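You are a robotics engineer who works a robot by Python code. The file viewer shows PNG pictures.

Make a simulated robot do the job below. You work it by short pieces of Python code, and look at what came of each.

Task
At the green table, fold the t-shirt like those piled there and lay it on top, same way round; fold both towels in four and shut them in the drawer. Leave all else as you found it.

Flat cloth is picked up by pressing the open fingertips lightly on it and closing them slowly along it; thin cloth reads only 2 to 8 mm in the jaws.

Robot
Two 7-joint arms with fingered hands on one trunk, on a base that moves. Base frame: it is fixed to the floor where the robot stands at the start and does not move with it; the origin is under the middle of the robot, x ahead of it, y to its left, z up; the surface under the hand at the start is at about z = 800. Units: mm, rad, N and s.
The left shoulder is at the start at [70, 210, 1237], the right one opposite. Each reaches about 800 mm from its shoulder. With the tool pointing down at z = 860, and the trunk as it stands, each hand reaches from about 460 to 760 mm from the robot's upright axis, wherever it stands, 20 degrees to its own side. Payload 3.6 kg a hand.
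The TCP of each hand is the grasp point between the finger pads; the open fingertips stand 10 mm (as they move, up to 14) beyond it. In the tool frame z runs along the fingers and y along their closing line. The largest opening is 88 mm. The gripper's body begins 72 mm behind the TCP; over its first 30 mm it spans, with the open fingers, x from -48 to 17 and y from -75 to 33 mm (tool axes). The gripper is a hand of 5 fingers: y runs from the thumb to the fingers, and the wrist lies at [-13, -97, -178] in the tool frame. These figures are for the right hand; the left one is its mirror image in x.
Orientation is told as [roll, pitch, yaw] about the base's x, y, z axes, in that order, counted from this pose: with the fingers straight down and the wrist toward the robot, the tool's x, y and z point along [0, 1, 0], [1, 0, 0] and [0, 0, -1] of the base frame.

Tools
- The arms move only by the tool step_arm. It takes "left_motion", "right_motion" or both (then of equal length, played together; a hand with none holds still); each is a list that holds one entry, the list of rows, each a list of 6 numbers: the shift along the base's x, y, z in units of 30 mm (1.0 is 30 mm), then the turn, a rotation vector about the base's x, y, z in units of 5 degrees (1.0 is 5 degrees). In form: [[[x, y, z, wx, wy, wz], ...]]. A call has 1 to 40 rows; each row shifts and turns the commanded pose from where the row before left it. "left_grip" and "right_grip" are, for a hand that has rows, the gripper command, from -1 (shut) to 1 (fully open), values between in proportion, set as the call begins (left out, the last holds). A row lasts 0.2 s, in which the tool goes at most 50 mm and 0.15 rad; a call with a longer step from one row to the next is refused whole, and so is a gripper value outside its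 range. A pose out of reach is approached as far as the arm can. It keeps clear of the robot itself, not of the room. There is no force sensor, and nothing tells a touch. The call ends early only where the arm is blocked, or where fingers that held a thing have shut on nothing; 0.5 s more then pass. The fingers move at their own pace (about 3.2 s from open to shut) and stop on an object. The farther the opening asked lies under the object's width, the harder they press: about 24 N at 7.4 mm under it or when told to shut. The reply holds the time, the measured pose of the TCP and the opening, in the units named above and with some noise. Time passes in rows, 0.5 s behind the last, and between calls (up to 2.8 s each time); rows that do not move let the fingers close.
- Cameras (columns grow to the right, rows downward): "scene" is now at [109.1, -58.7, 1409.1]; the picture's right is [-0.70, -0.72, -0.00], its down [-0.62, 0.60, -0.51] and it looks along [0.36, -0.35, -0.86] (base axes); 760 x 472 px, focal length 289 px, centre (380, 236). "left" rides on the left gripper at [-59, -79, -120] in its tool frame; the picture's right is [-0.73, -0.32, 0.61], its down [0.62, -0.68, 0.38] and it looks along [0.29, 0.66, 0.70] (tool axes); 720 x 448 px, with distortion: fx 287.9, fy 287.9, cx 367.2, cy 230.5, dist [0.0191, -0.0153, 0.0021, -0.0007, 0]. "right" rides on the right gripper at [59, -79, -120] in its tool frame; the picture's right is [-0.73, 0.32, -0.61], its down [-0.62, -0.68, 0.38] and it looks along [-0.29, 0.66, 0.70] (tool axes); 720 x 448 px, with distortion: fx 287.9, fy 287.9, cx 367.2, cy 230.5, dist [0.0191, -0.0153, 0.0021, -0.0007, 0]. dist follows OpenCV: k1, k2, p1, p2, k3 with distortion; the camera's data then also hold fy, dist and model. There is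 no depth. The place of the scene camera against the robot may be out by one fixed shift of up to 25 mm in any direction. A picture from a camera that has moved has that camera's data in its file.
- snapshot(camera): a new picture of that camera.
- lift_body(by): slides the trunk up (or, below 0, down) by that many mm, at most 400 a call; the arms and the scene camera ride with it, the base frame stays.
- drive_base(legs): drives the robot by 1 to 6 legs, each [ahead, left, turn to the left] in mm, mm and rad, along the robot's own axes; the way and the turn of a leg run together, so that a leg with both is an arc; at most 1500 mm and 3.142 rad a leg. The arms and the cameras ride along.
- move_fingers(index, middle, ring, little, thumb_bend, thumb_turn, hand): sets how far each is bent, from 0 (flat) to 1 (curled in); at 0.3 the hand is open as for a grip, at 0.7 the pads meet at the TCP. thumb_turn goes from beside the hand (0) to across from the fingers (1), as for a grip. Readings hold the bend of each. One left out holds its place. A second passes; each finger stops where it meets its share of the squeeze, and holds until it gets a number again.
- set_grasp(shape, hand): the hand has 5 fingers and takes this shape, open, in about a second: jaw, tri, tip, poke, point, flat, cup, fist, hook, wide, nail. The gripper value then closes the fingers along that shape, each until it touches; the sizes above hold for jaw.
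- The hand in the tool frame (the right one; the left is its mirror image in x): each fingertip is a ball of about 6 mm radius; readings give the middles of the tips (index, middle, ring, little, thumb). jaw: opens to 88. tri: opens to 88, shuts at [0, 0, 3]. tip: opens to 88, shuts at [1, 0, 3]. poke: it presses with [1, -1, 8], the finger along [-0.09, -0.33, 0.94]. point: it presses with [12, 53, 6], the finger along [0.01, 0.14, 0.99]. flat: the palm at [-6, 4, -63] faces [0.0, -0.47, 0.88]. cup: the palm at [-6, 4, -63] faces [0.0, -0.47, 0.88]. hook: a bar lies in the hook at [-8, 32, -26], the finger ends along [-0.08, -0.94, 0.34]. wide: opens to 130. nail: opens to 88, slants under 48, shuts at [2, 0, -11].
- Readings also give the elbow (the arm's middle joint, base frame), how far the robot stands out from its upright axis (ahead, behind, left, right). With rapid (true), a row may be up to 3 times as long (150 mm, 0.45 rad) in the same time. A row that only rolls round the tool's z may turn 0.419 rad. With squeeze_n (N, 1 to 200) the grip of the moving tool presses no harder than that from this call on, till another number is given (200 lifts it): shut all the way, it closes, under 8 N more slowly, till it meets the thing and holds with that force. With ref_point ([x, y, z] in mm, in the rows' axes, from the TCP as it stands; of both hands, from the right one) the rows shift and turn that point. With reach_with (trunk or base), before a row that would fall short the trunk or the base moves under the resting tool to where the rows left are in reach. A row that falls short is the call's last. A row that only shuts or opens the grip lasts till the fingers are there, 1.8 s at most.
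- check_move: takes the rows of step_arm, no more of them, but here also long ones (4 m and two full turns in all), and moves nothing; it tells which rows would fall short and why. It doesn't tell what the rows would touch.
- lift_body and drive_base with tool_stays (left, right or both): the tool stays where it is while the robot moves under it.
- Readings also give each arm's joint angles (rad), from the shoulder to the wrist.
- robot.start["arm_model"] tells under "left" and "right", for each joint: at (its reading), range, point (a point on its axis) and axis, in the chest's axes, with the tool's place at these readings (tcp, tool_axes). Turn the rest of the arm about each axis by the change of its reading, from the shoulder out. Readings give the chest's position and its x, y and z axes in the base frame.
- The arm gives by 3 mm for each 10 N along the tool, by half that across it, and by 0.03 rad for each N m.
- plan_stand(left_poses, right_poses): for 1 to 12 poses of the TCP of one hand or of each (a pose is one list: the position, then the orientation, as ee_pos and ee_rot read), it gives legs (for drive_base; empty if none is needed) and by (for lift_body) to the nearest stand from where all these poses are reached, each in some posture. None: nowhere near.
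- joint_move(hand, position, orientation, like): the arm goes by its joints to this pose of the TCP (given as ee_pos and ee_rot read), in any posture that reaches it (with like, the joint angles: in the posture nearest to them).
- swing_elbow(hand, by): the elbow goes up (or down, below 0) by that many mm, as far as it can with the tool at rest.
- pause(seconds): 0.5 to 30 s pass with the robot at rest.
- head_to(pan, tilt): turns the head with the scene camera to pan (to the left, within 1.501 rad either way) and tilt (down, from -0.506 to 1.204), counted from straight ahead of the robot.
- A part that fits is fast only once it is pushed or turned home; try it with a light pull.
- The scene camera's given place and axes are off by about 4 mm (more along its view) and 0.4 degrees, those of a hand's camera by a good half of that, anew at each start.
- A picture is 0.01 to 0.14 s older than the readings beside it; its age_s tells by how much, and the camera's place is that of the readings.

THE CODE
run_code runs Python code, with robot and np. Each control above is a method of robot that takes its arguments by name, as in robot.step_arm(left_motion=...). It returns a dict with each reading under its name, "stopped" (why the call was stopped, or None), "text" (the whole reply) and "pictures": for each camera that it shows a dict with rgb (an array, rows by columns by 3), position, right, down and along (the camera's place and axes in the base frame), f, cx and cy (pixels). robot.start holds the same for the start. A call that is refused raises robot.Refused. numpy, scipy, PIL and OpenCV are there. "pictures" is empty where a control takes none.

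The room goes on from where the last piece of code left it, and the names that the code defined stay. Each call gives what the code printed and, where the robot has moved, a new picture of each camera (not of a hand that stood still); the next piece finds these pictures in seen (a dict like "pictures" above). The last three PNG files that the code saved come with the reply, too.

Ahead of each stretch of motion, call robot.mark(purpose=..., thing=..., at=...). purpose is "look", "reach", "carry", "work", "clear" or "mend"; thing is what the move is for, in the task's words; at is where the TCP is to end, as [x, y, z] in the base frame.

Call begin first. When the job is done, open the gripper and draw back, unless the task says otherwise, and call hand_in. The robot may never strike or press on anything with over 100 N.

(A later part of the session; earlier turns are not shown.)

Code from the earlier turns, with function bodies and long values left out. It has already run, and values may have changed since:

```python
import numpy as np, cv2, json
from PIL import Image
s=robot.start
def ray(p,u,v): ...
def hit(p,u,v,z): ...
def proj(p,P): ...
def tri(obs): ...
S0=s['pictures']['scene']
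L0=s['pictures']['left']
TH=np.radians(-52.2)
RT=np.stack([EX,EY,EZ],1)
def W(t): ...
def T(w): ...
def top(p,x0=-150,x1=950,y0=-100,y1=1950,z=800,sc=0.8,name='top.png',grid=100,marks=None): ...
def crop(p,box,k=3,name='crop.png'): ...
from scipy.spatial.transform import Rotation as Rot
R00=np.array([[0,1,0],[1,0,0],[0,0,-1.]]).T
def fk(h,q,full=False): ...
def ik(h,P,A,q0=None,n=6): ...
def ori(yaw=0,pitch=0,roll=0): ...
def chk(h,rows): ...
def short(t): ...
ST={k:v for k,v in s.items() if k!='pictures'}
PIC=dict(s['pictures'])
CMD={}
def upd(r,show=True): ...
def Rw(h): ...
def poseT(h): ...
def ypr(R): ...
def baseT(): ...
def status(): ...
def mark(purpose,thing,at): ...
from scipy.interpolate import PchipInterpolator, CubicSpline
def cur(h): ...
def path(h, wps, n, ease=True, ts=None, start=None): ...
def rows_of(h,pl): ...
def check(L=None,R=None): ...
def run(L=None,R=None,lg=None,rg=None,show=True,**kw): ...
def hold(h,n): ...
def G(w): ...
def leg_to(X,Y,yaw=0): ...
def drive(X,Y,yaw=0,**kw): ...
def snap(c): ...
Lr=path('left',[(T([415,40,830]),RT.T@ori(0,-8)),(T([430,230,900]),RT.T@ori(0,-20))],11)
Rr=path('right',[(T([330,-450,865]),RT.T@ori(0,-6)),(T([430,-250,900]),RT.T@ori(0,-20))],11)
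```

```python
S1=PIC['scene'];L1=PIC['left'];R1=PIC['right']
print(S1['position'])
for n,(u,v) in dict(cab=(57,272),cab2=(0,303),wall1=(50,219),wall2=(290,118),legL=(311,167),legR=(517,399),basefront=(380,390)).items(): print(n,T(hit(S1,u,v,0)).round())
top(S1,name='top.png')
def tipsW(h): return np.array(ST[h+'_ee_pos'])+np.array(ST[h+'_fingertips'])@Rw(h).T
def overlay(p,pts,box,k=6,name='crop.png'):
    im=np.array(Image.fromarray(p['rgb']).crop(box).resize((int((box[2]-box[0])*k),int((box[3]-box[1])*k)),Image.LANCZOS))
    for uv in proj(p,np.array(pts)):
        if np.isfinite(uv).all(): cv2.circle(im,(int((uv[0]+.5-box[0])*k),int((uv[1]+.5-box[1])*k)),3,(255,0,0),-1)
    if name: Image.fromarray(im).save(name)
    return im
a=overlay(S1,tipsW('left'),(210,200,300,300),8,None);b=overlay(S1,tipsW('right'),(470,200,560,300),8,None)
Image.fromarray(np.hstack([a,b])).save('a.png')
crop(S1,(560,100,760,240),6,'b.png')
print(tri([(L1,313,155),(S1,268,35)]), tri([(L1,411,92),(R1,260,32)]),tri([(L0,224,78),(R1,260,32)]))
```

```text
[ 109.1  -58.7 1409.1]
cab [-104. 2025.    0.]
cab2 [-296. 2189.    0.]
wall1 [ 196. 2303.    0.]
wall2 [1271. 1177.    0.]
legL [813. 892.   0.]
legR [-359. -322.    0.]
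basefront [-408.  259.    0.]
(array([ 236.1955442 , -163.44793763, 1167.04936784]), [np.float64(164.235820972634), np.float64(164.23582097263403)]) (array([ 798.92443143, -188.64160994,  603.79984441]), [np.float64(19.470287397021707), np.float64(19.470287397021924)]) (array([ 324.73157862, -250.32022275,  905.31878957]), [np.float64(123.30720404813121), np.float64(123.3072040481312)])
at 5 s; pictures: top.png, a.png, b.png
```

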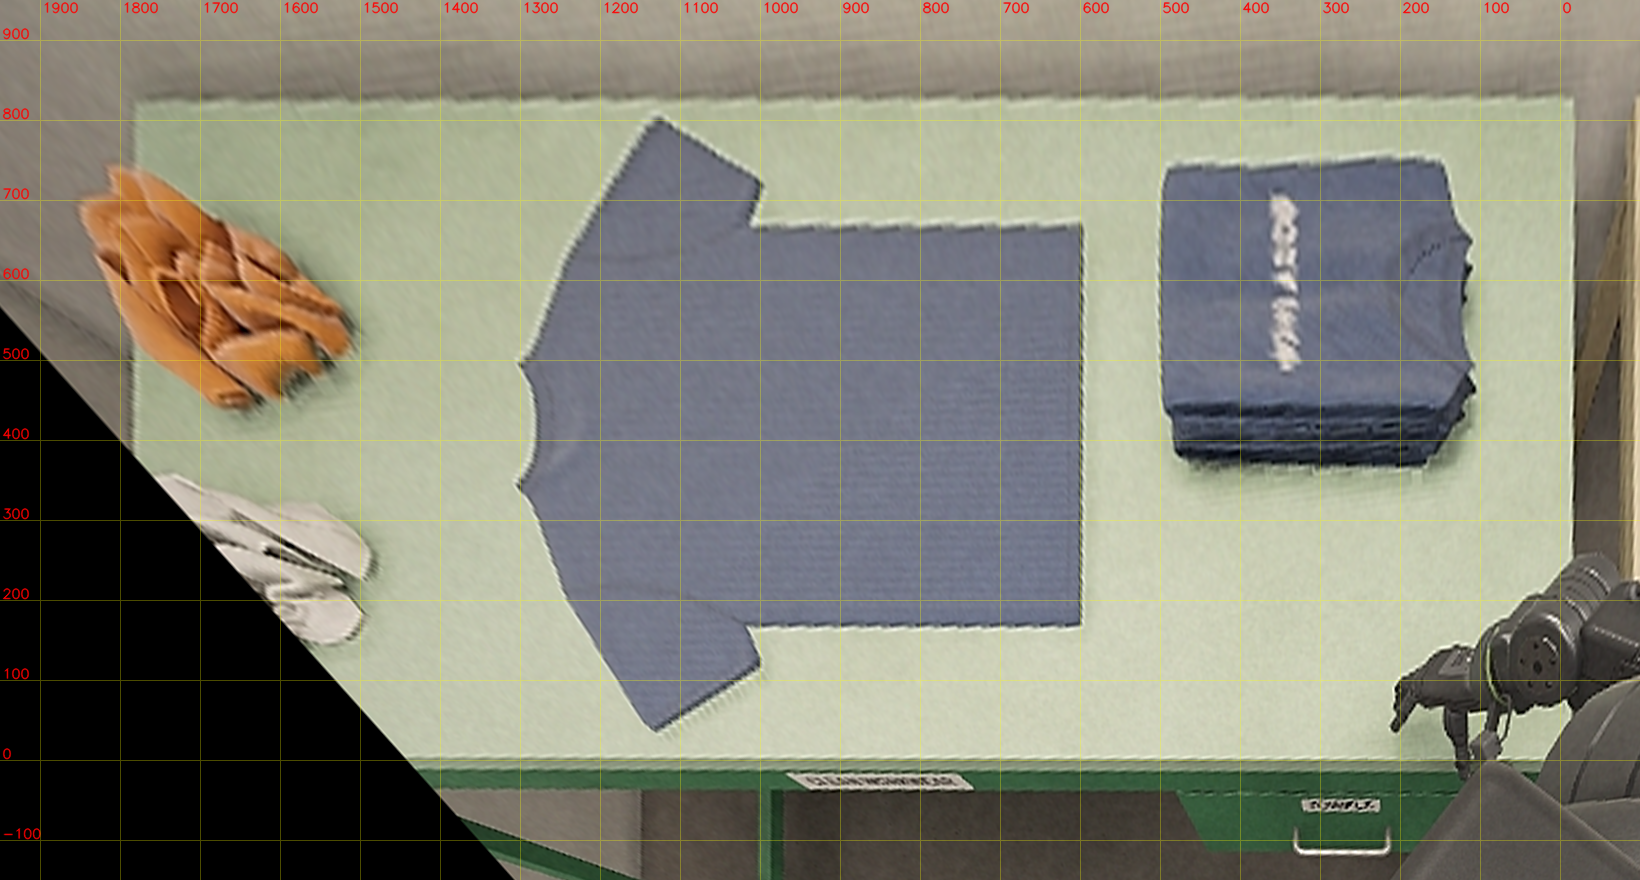

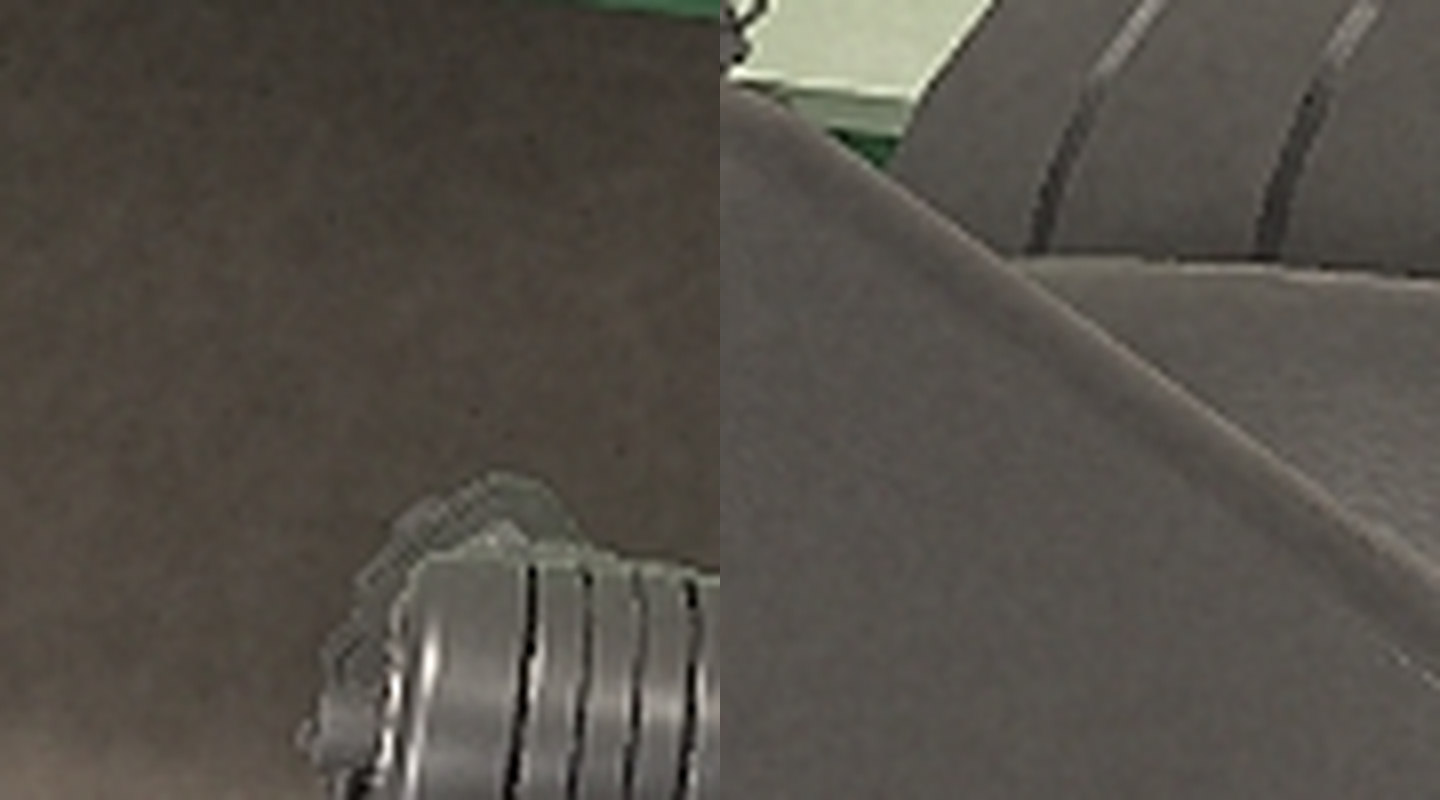

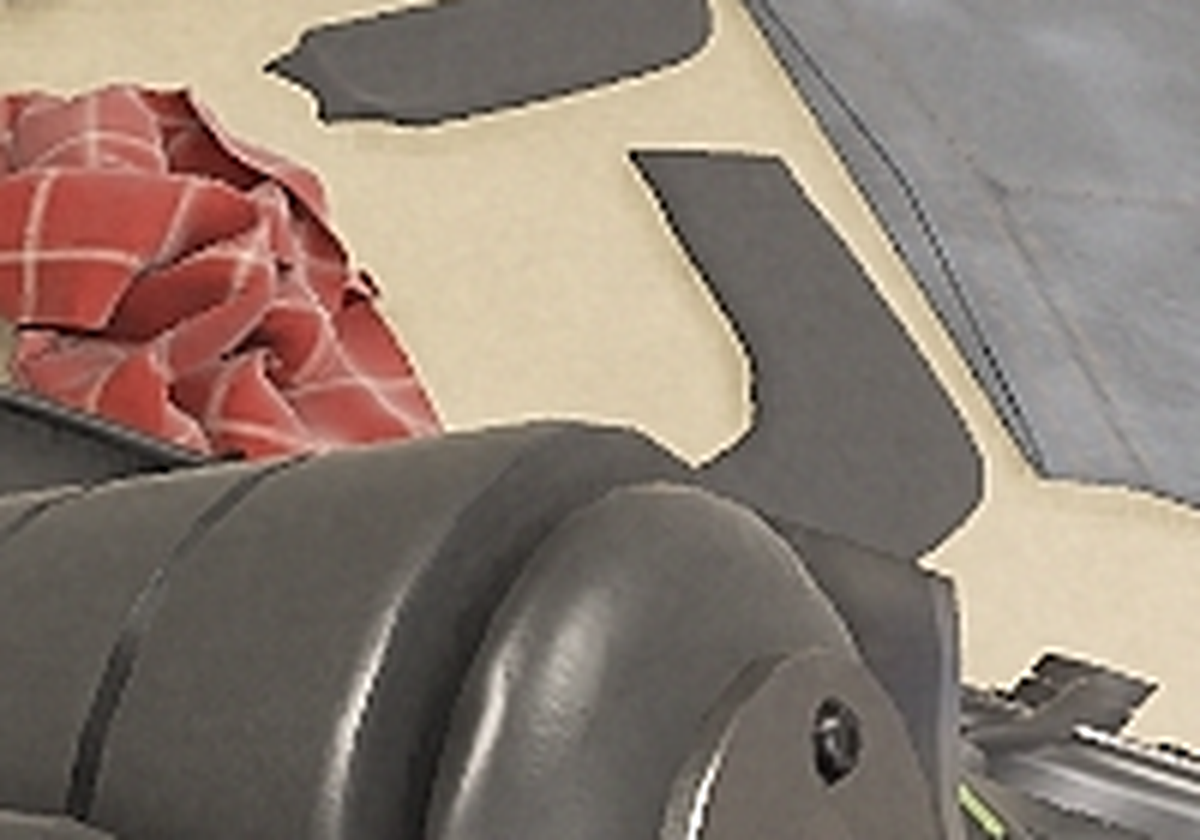

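```python
S1=seen['scene'];L1=seen['left'];R1=seen['right']
print(S1['position'],L1['position'],R1['position'])
for n,(u,v) in dict(cab=(57,272),cab2=(0,303),wall1=(50,219),wall2=(290,118),legL=(311,167),legR=(517,399),basefront=(380,390)).items(): print(n,T(hit(S1,u,v,0)).round())
top(S1,name='top.png')
a=overlay(S1,tipsW('left'),(210,200,300,300),8,None);b=overlay(S1,tipsW('right'),(470,200,560,300),8,None)
Image.fromarray(np.hstack([a,b])).save('a.png')
crop(S1,(560,100,760,240),6,'b.png')
print(tri([(L1,313,155),(S1,268,35)]), tri([(L1,411,92),(R1,260,32)]),tri([(L0,224,78),(R1,260,32)]))
```

```text
[1.3510e+02 3.0000e-01 1.4122e+03] [313.9 172.2 986.5] [ 313.2 -190.2  986.3]
cab [-1455.  1904.     0.]
cab2 [-1706.  1881.     0.]
wall1 [-1440.  2338.     0.]
wall2 [ 175. 2325.    0.]
legL [  29. 1754.    0.]
legR [13.  9.  0.]
basefront [-428.  395.    0.]
(array([1620.15157323,  509.81066691,  796.6383683 ]), [np.float64(0.9377985511380845), np.float64(0.9377985511381632)]) (array([1102.52264671,   82.01067419,  805.09646895]), [np.float64(1.6388650476933122), np.float64(1.638865047693232)]) (array([1103.56573136,   83.44707674,  804.16778998]), [np.float64(1.3821051518561829), np.float64(1.3821051518559582)])
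at 5 s; pictures: top.png, a.png, b.png
```

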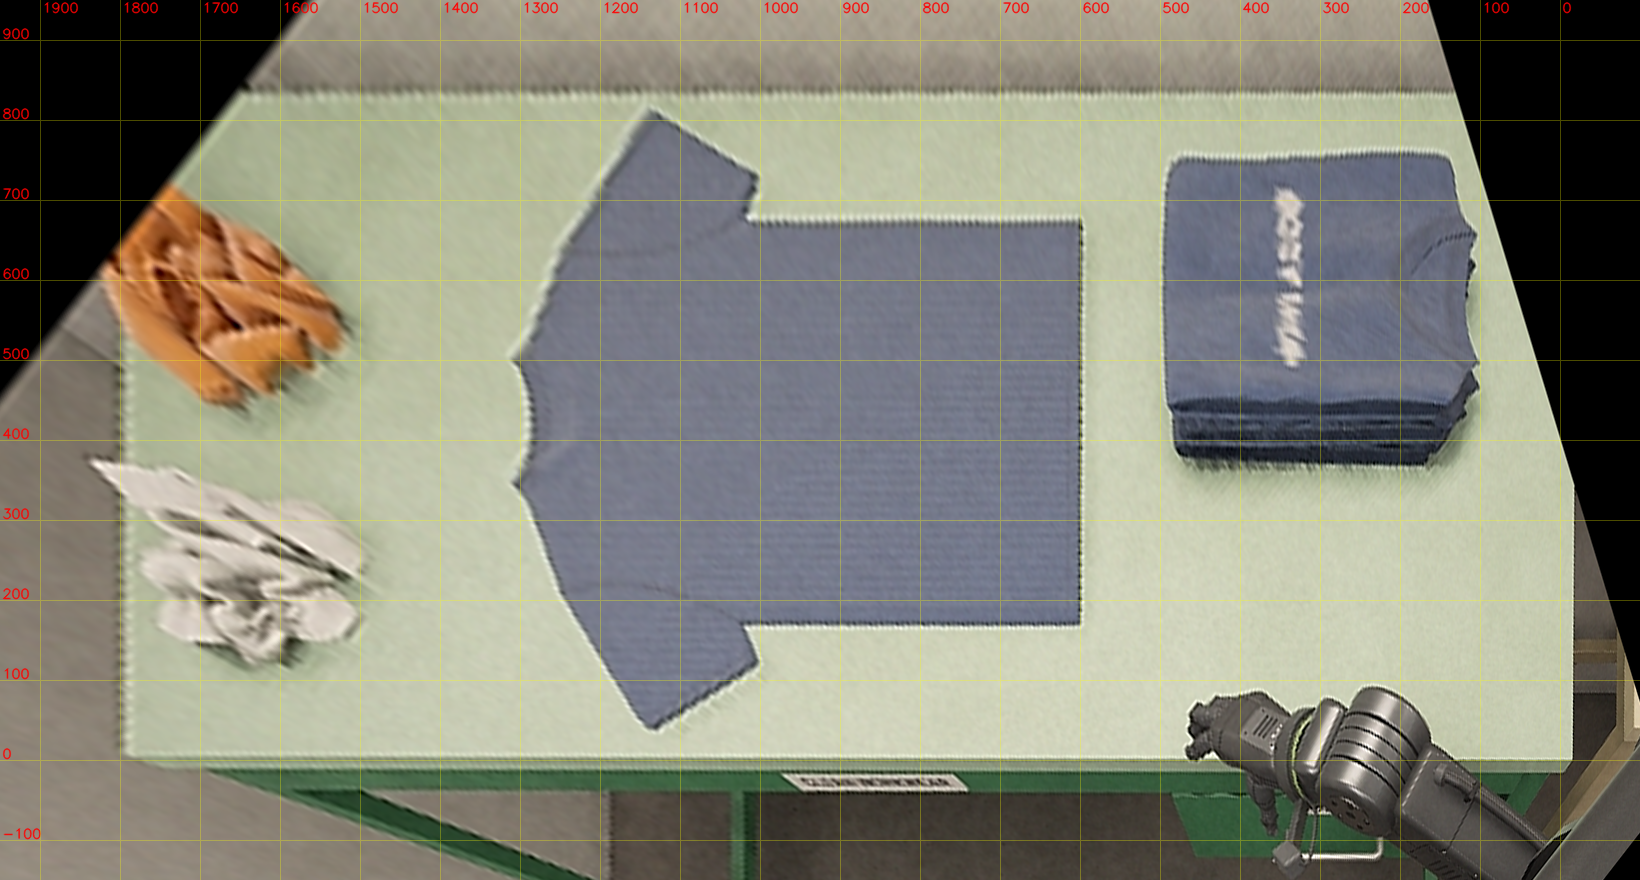

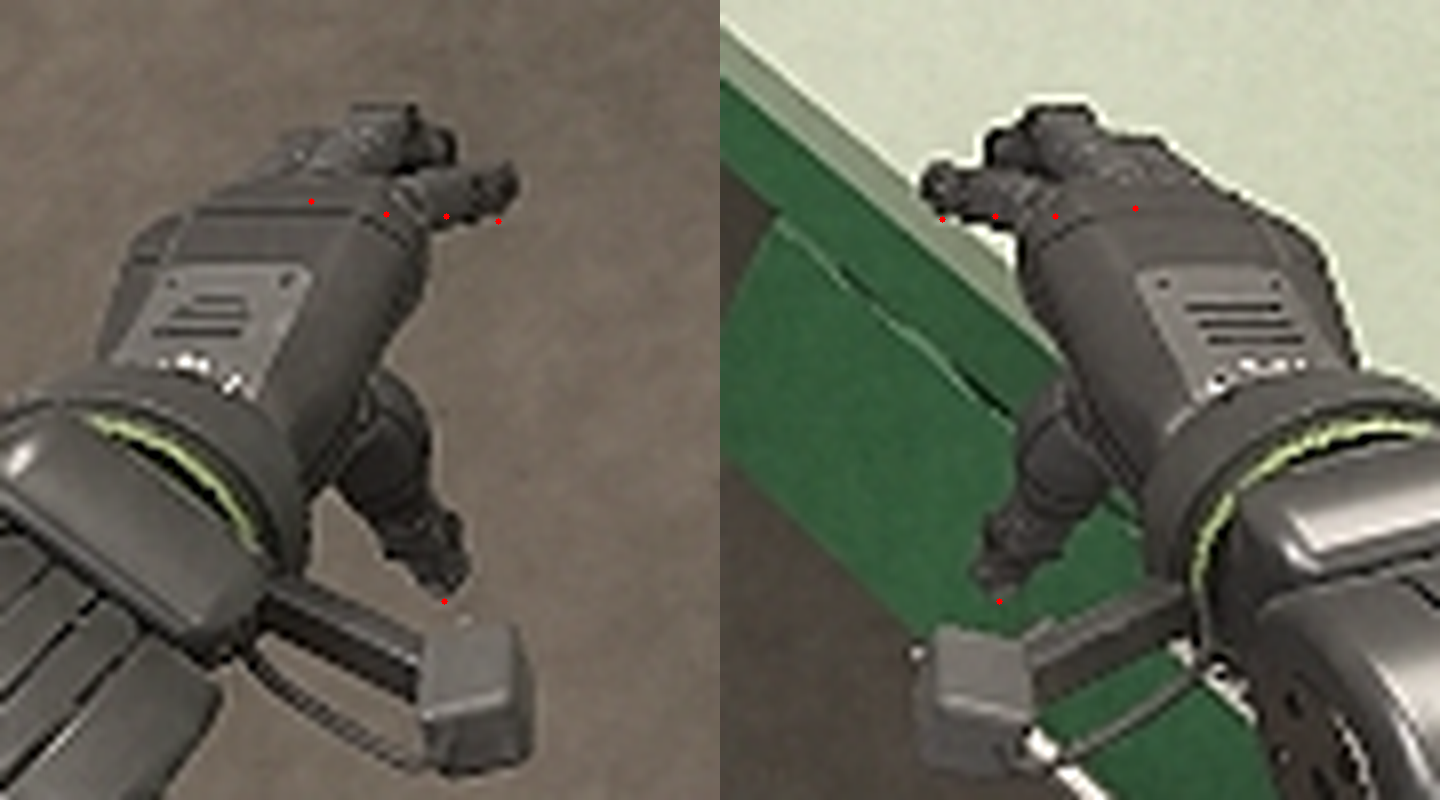

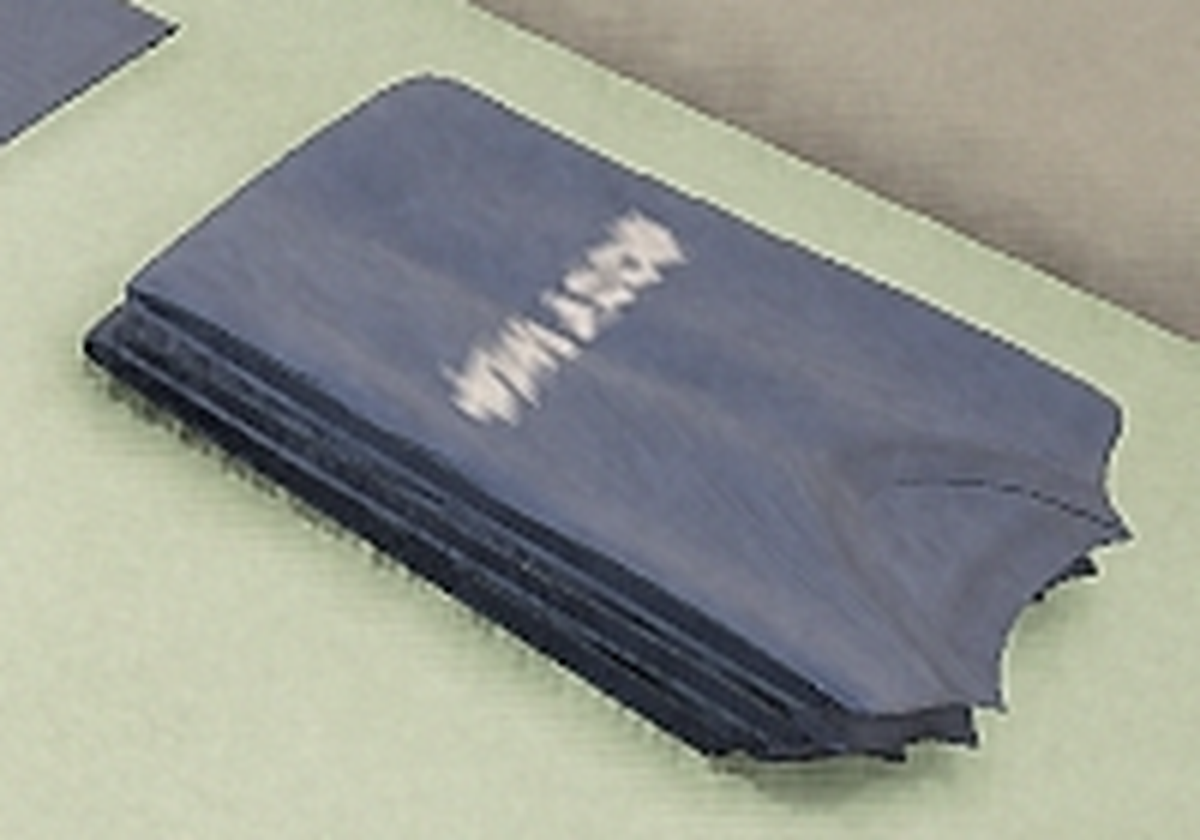

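```python
print(leg_to(-380,875,0))
mark('reach','t-shirt',[50,1105,900])
r=drive(-380,875,0)
S2=snap('scene');top(S2);
```

```text
[495.27602283671655, 541.4518825156493, -0.9100618695410401]
l [  41.7 1111.8  901.3] [  0.2 -20.   -0.1] w 87.8 elb [-350. 1290. 1006.] q [-0.26  0.74 -0.28  2.33 -0.06 -0.99  0.82]
r [ 44.3 630.9 900.7] [  0.2 -20.2  -0.1] w 87.8 elb [-384.  555.  959.] q [-0.35  0.38  0.01  2.32  0.11 -0.96  0.3 ]
base [-3.846e+02  8.816e+02  4.000e-01] chest z 1236.9 t 9.4
at 9 s; pictures: scene, right, left, top.png
```

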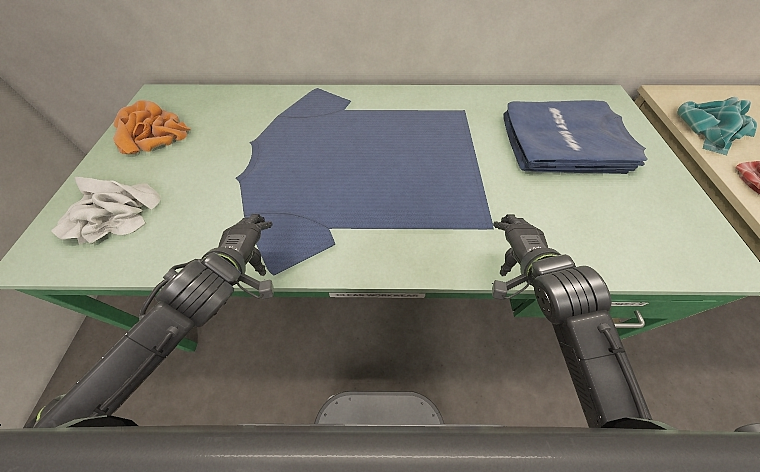

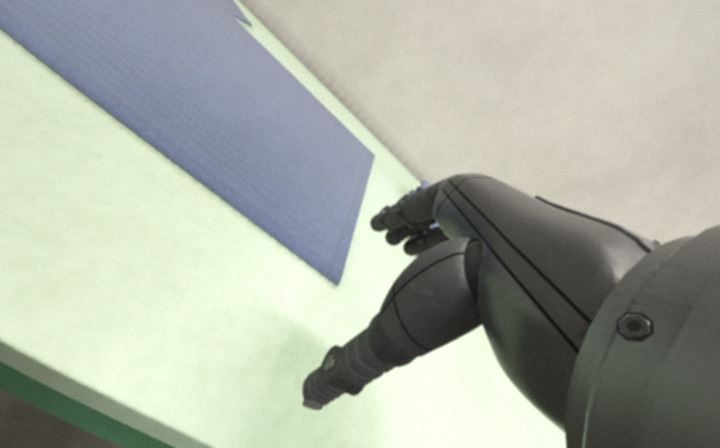

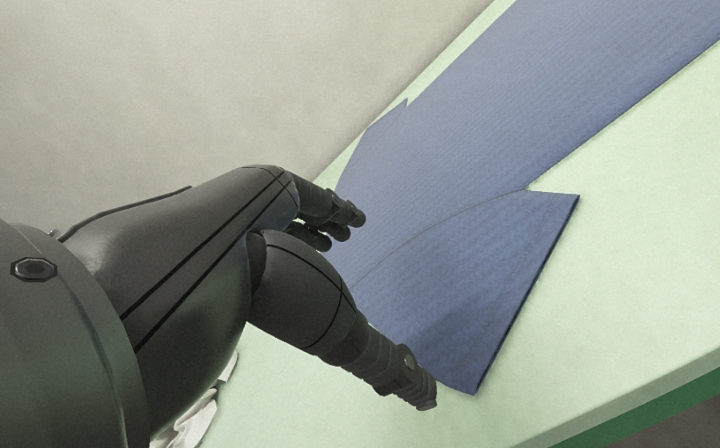

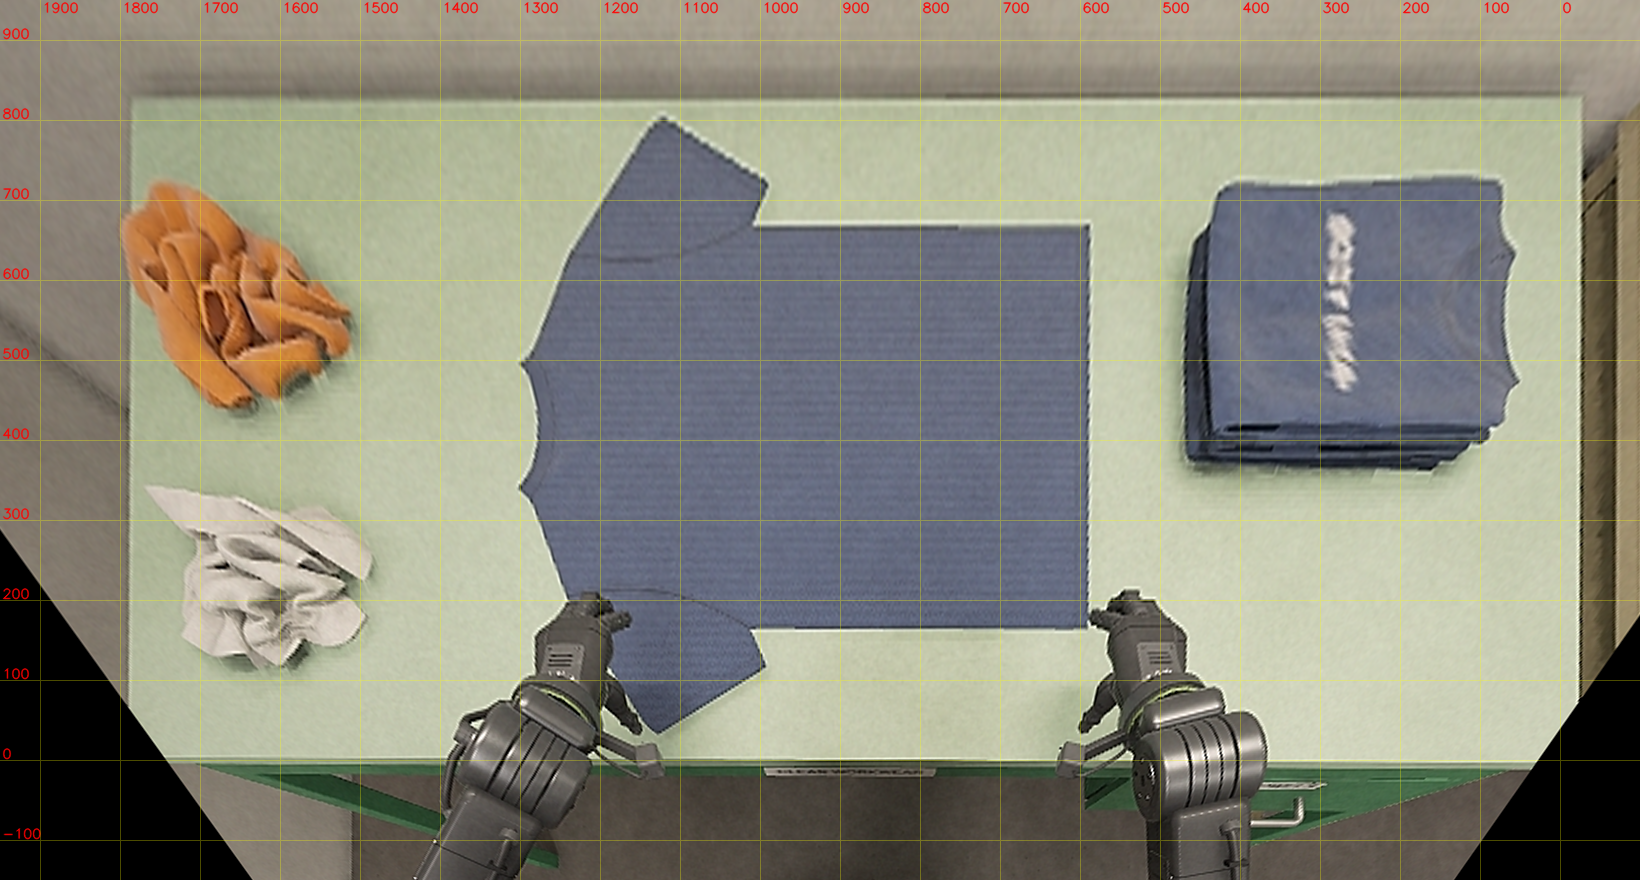

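```python
L2=seen['left'];R2=seen['right']
def t3(*obs):
    X,e=tri(obs);print(T(X).round(1),np.round(e,1));return T(X)
t3((L2,475,395),(R1,260,32)); t3((L2,475,395),(L1,411,92)); t3((L2,475,395),(S2,273.5,275))
t3((L2,579.5,195),(S2,335,244))
t3((R2,339,285),(S2,493,229)); t3((R2,339,285),(S0,296,144.5));t3((R2,374,155),(S2,465,110))
for z in (795,800,805):
    print(z,[T(hit(L2,u,v,z)).round() for u,v in[(475,395),(579.5,195),(526,189),(548,447),(719,340)]],[T(hit(R2,u,v,z)).round() for u,v in[(339,285),(0,30),(0,340),(185,447)]])
a=top(L2,-50,450,500,1400,sc=1.3,name=None,grid=50);b=top(R2,-50,450,500,1400,sc=1.3,name=None,grid=50)
Image.fromarray(np.vstack([a,b])).save('a.png')
crop(S2,(40,90,210,255),6,'b.png')
```

```text
[  27.1 1119.8  802.2] [4. 4.]
[  22.1 1115.8  808.5] [3.3 3.3]
[  45.3 1137.5  765.8] [4.6 4.6]
[106.5 988.  811.1] [4.2 4.2]
[170.6 584.6 790.9] [2.9 2.9]
[156.1 589.6 807.8] [3.6 3.6]
[673.9 584.  795.5] [0.1 0.1]
795 [array([  27., 1123.,  795.]), array([117., 981., 795.]), array([161., 999., 795.]), array([ -12., 1097.,  795.]), array([  -4., 1005.,  795.])] [array([166., 584., 795.]), array([163., 931., 795.]), array([ -4., 741., 795.]), array([-10., 645., 795.])]
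800 [array([  24., 1121.,  800.]), array([112., 983., 800.]), array([ 155., 1001.,  800.]), array([ -13., 1096.,  800.]), array([  -5., 1006.,  800.])] [array([160., 586., 800.]), array([157., 924., 800.]), array([ -6., 739., 800.]), array([-11., 647., 800.])]
805 [array([  21., 1119.,  805.]), array([107., 984., 805.]), array([ 149., 1002.,  805.]), array([ -15., 1095.,  805.]), array([  -7., 1007.,  805.])] [array([154., 589., 805.]), array([151., 918., 805.]), array([ -8., 738., 805.]), array([-13., 648., 805.])]
at 9 s; pictures: a.png, b.png
```

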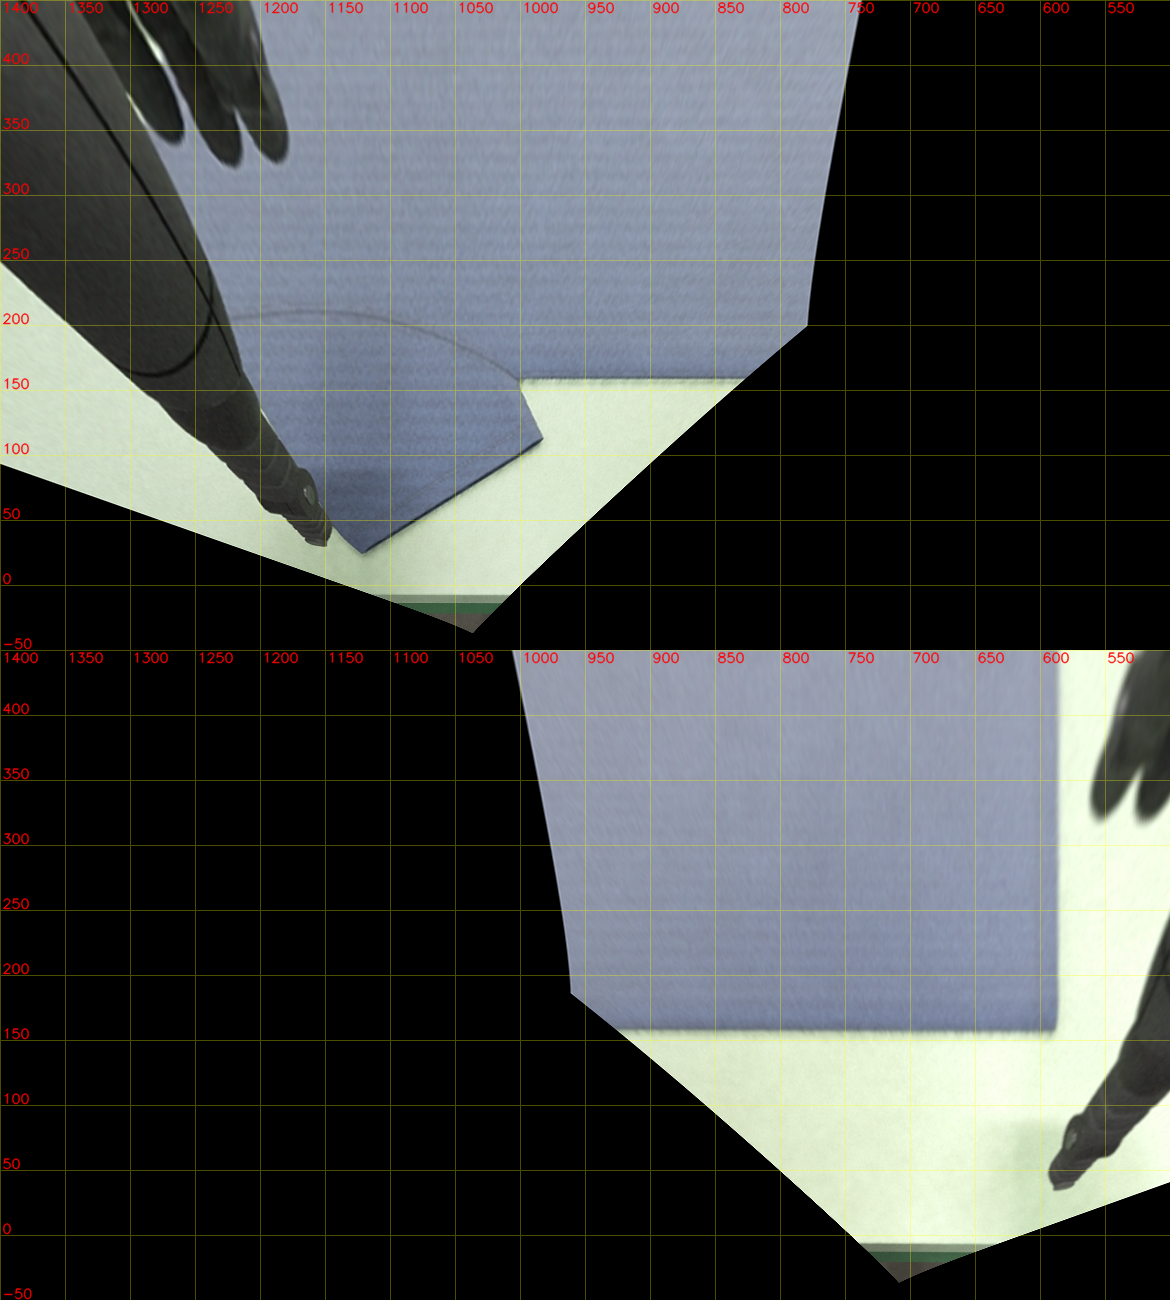

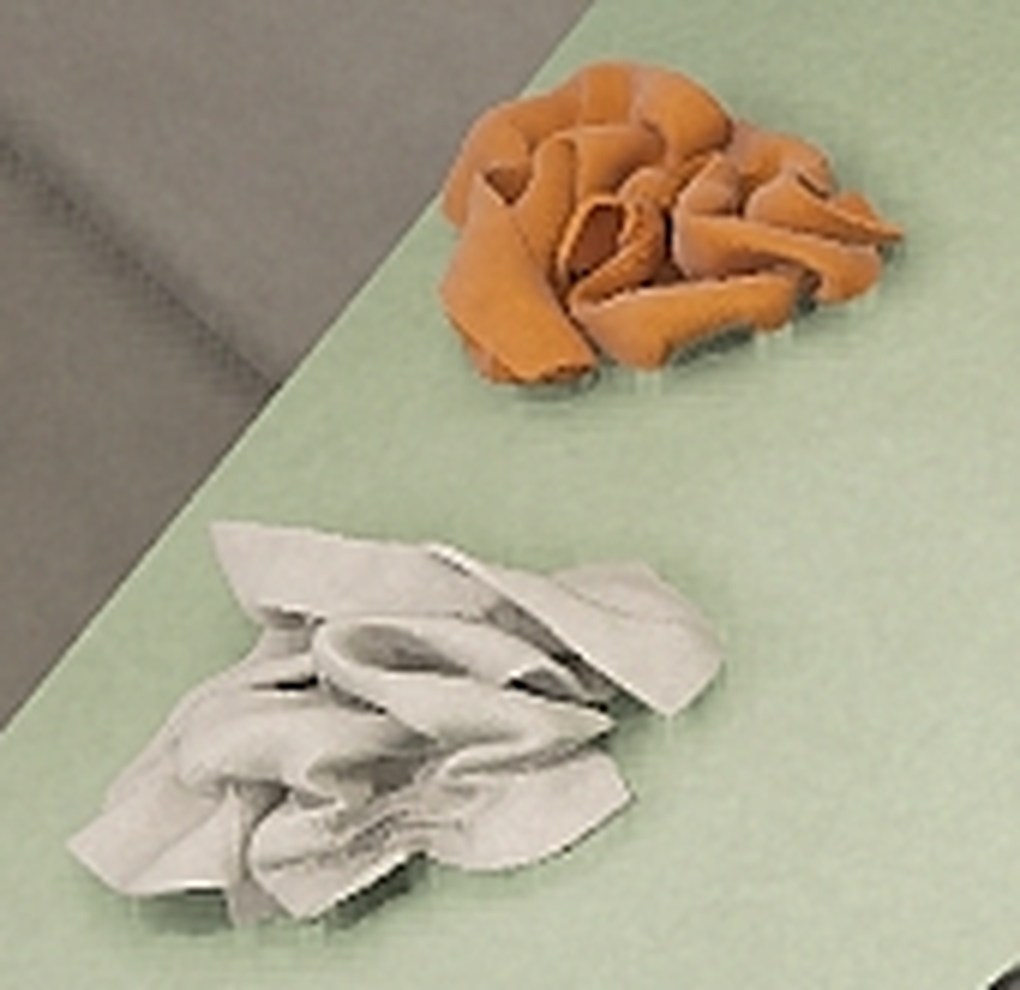

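```python
SOFF=np.array([-8.,-7.,0])
def scene():
    p=dict(snap('scene'));a=ST['robot x, y, heading'][2]
    p['position']=np.array(p['position'])+Rot.from_euler('z',a).apply(SOFF);return p
Lp=path('left',[([60,1092,850],ori(-50,-3)),([64,1090,818],ori(-58))],13)
Rp=path('right',[([165,628,850],ori(78,-3)),([175,628,818],ori(90))],13)
if check(Lp,Rp):
    mark('reach','t-shirt',[175,628,818])
    run(Lp,Rp,G(60),G(60))
    print(T(tipsW('left')).round(1),T(tipsW('right')).round(1),ST['left_bend'],ST['right_bend'])
```

```text
every row is in reach
Traceback (most recent call last):
  File "code13", line 10, in <module>
    run(Lp,Rp,G(60),G(60))
    ~~~^^^^^^^^^^^^^^^^^^^
  File "code7", line 57, in run
    r=robot.step_arm(**kw)
Refused: row 5 steps farther than a row can; nothing moved
at 9 s; pictures: scene
```

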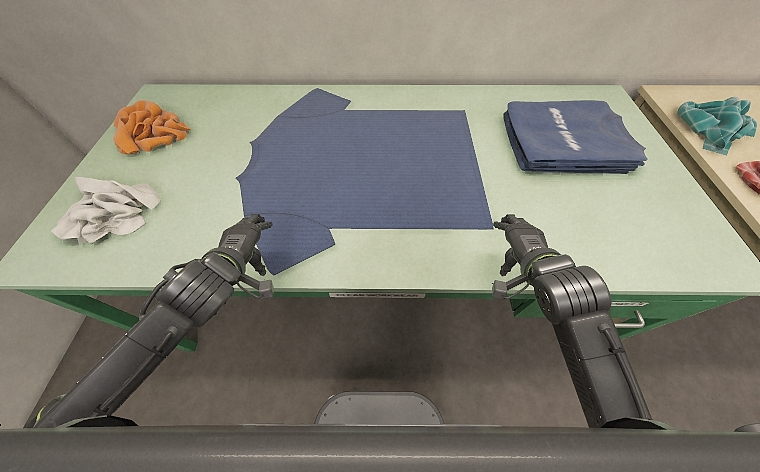

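```python
def plan(Lw=None,Rw_=None,v=35,w=0.135,nmin=2,tsL=None,tsR=None,ease=True):
    for n in range(nmin,41):
        ok=True;out=[]
        for h,wp,ts in(('left',Lw,tsL),('right',Rw_,tsR)):
            if wp is None: out.append(None);continue
            pl=path(h,wp,n,ease,ts);r=np.array(rows_of(h,pl));out.append(pl)
            if np.linalg.norm(r[:,:3],axis=1).max()*30>v or np.radians(np.linalg.norm(r[:,3:],axis=1).max()*5)>w: ok=False
        if ok: break
    return out
Lp,Rp=plan([([60,1092,850],ori(-50,-3)),([64,1090,818],ori(-58))],[([165,628,850],ori(78,-3)),([175,628,818],ori(90))])
print(len(Lp))
if check(Lp,Rp):
    mark('reach','t-shirt',[175,628,818])
    run(Lp,Rp,G(60),G(60))
    print(T(tipsW('left')).round(1),T(tipsW('right')).round(1),ST['left_bend'],ST['right_bend'])
```

```text
16
every row is in reach
l [  64.7 1090.3  817.2] [-57.8  -0.1   0. ] w 62.8 elb [-221. 1328. 1066.] q [ 0.42  0.96 -0.85  1.77  1.26 -0.79 -0.52]
r [176.1 629.4 818.1] [90.   0.1  0.1] w 62.0 elb [ -95.  523. 1076.] q [ 0.87  0.57 -0.88  0.83  1.64 -1.33 -1.61]
base [-3.845e+02  8.817e+02  4.000e-01] chest z 1236.6 t 13.8
[[  79.3 1056.9  813.5]
 [  91.9 1064.3  814.5]
 [ 102.7 1071.7  817.2]
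 [ 115.5 1077.3  829. ]
 [  45.5 1121.3  813.9]] [[171.5 665.3 813.8]
 [185.7 665.6 815.1]
 [199.7 666.2 817.9]
 [212.6 667.5 829.3]
 [176.5 593.3 815.7]] [0.43, 0.43, 0.43, 0.42, 0.41, 0.99] [0.42, 0.43, 0.43, 0.43, 0.42, 0.99]
at 14 s; pictures: scene, right, left
```

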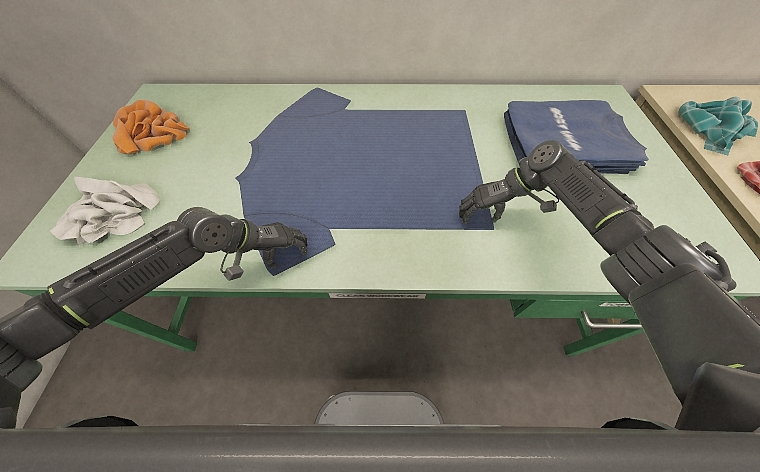

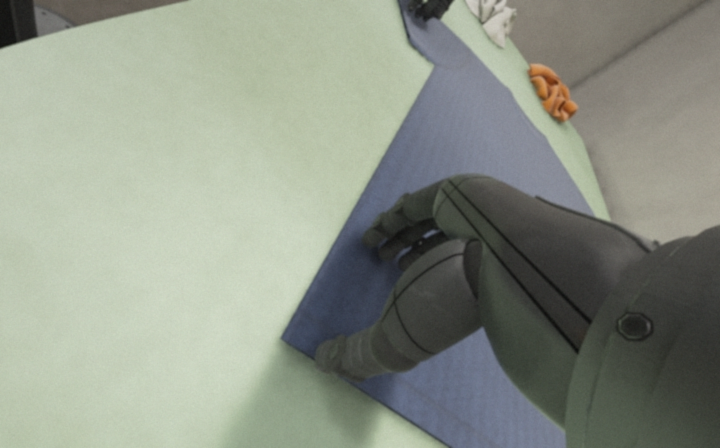

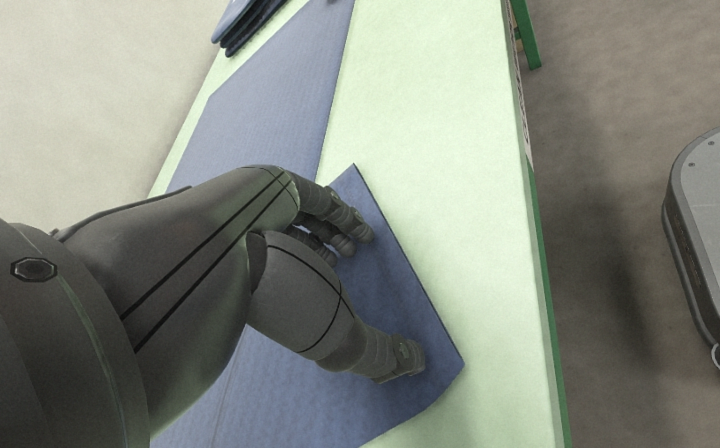

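```python
L3=seen['left'];R3=seen['right']
t3((R3,281,339),(R2,339,285));t3((L3,465,364),(L2,475,395));t3((L3,354,163),(L2,579.5,195));t3((R3,433,65),(L2,526,189))
```

```text
[156.5 589.2 804.1] [1.3 1.3]
[  26.8 1123.1  794.1] [0.2 0.2]
[111.7 983.  801.4] [0.5 0.5]
[ 155.3 1001.3  801.7] [1.3 1.3]
at 14 s; pictures: none, as the robot has not moved
```

```python
Lp=path('left',[([64,1090,809.5],None)],2);Rp=path('right',[([175,630,809.5],None)],2)
run(Lp,Rp)
print(T(tipsW('left')).round(1)[:,2],T(tipsW('right')).round(1)[:,2],ST['left_bend'],ST['right_bend'])
run(hold('left',12),hold('right',12),-1,-1)
print(T(tipsW('left')).round(1),T(tipsW('right')).round(1),ST['left_bend'],ST['right_bend'])
```

```text
l [  64.6 1090.7  811.3] [-57.8  -0.2   0.1] w 53.4 elb [-221. 1326. 1064.] q [ 0.42  0.94 -0.86  1.75  1.26 -0.78 -0.55]
r [176.3 630.4 811.4] [90.  0.  0.] w 61.2 elb [ -91.  527. 1079.] q [ 0.89  0.56 -0.96  0.78  1.7  -1.29 -1.64]
base [-3.845e+02  8.817e+02  4.000e-01] chest z 1237.2 t 14.7
[808.5 808.6 811.2 821.3 807.3] [807.2 808.5 811.3 822.7 808.9] [0.46, 0.45, 0.48, 0.48, 0.45, 1.0] [0.42, 0.43, 0.43, 0.43, 0.43, 0.99]
l [  64.7 1089.7  812.1] [-57.9  -0.5   0. ] w 2.7 elb [-221. 1326. 1064.] q [ 0.42  0.94 -0.86  1.75  1.26 -0.78 -0.55]
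r [176.4 631.9 812.6] [90.  -0.1  0. ] w 0.0 elb [ -91.  527. 1080.] q [ 0.89  0.56 -0.96  0.78  1.7  -1.3  -1.64]
base [-3.845e+02  8.817e+02  4.000e-01] chest z 1237.0 t 20.3
[[  66.4 1077.6  807.6]
 [  76.  1088.5  808.4]
 [  86.1 1099.2  811. ]
 [  96.3 1106.6  821.6]
 [  61.7 1089.   812.7]] [[170.6 637.7 807.3]
 [185.6 637.5 808.3]
 [199.  630.8 811.8]
 [212.  632.8 822.5]
 [176.4 623.4 810.1]] [0.63, 0.69, 0.71, 0.71, 0.69, 1.0] [0.66, 0.7, 0.72, 0.72, 0.68, 1.0]
at 20 s; pictures: scene, right, left
```

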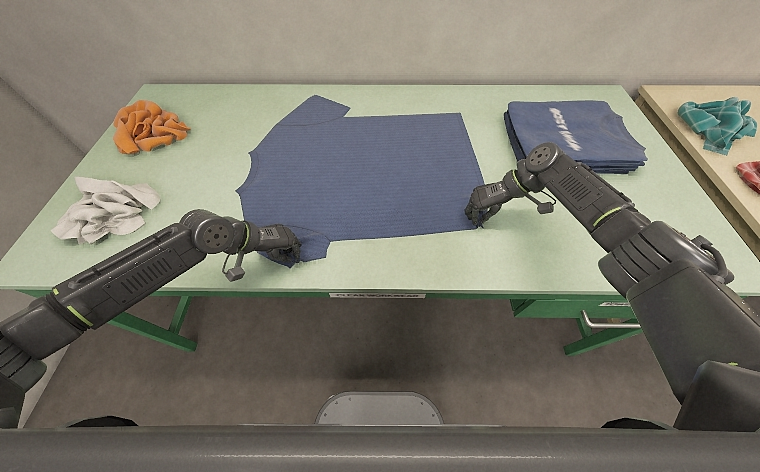

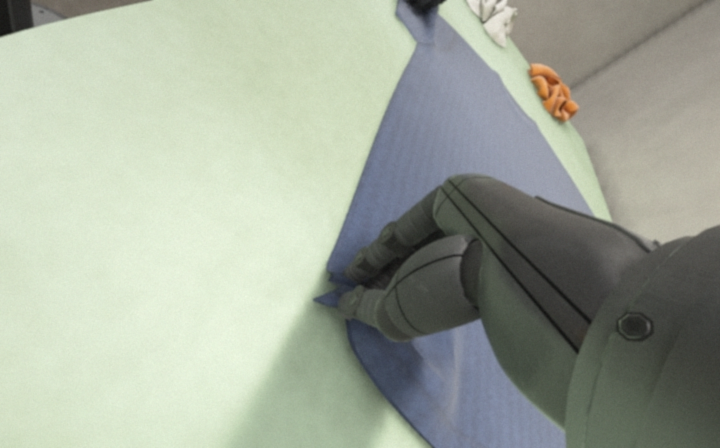

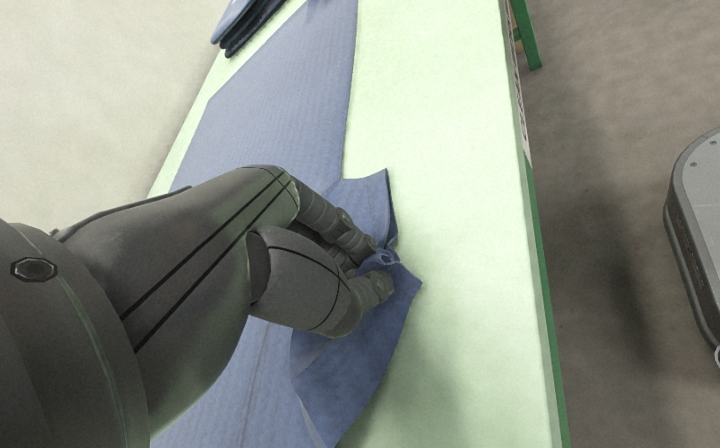

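```python
S=scene();top(S,-100,850,400,1500,sc=1.2,grid=50);
crop(seen['right'],(260,200,480,400),4,'a.png');crop(seen['left'],(260,150,480,400),4,'b.png')
```

```text
at 23 s; pictures: top.png, a.png, b.png
```

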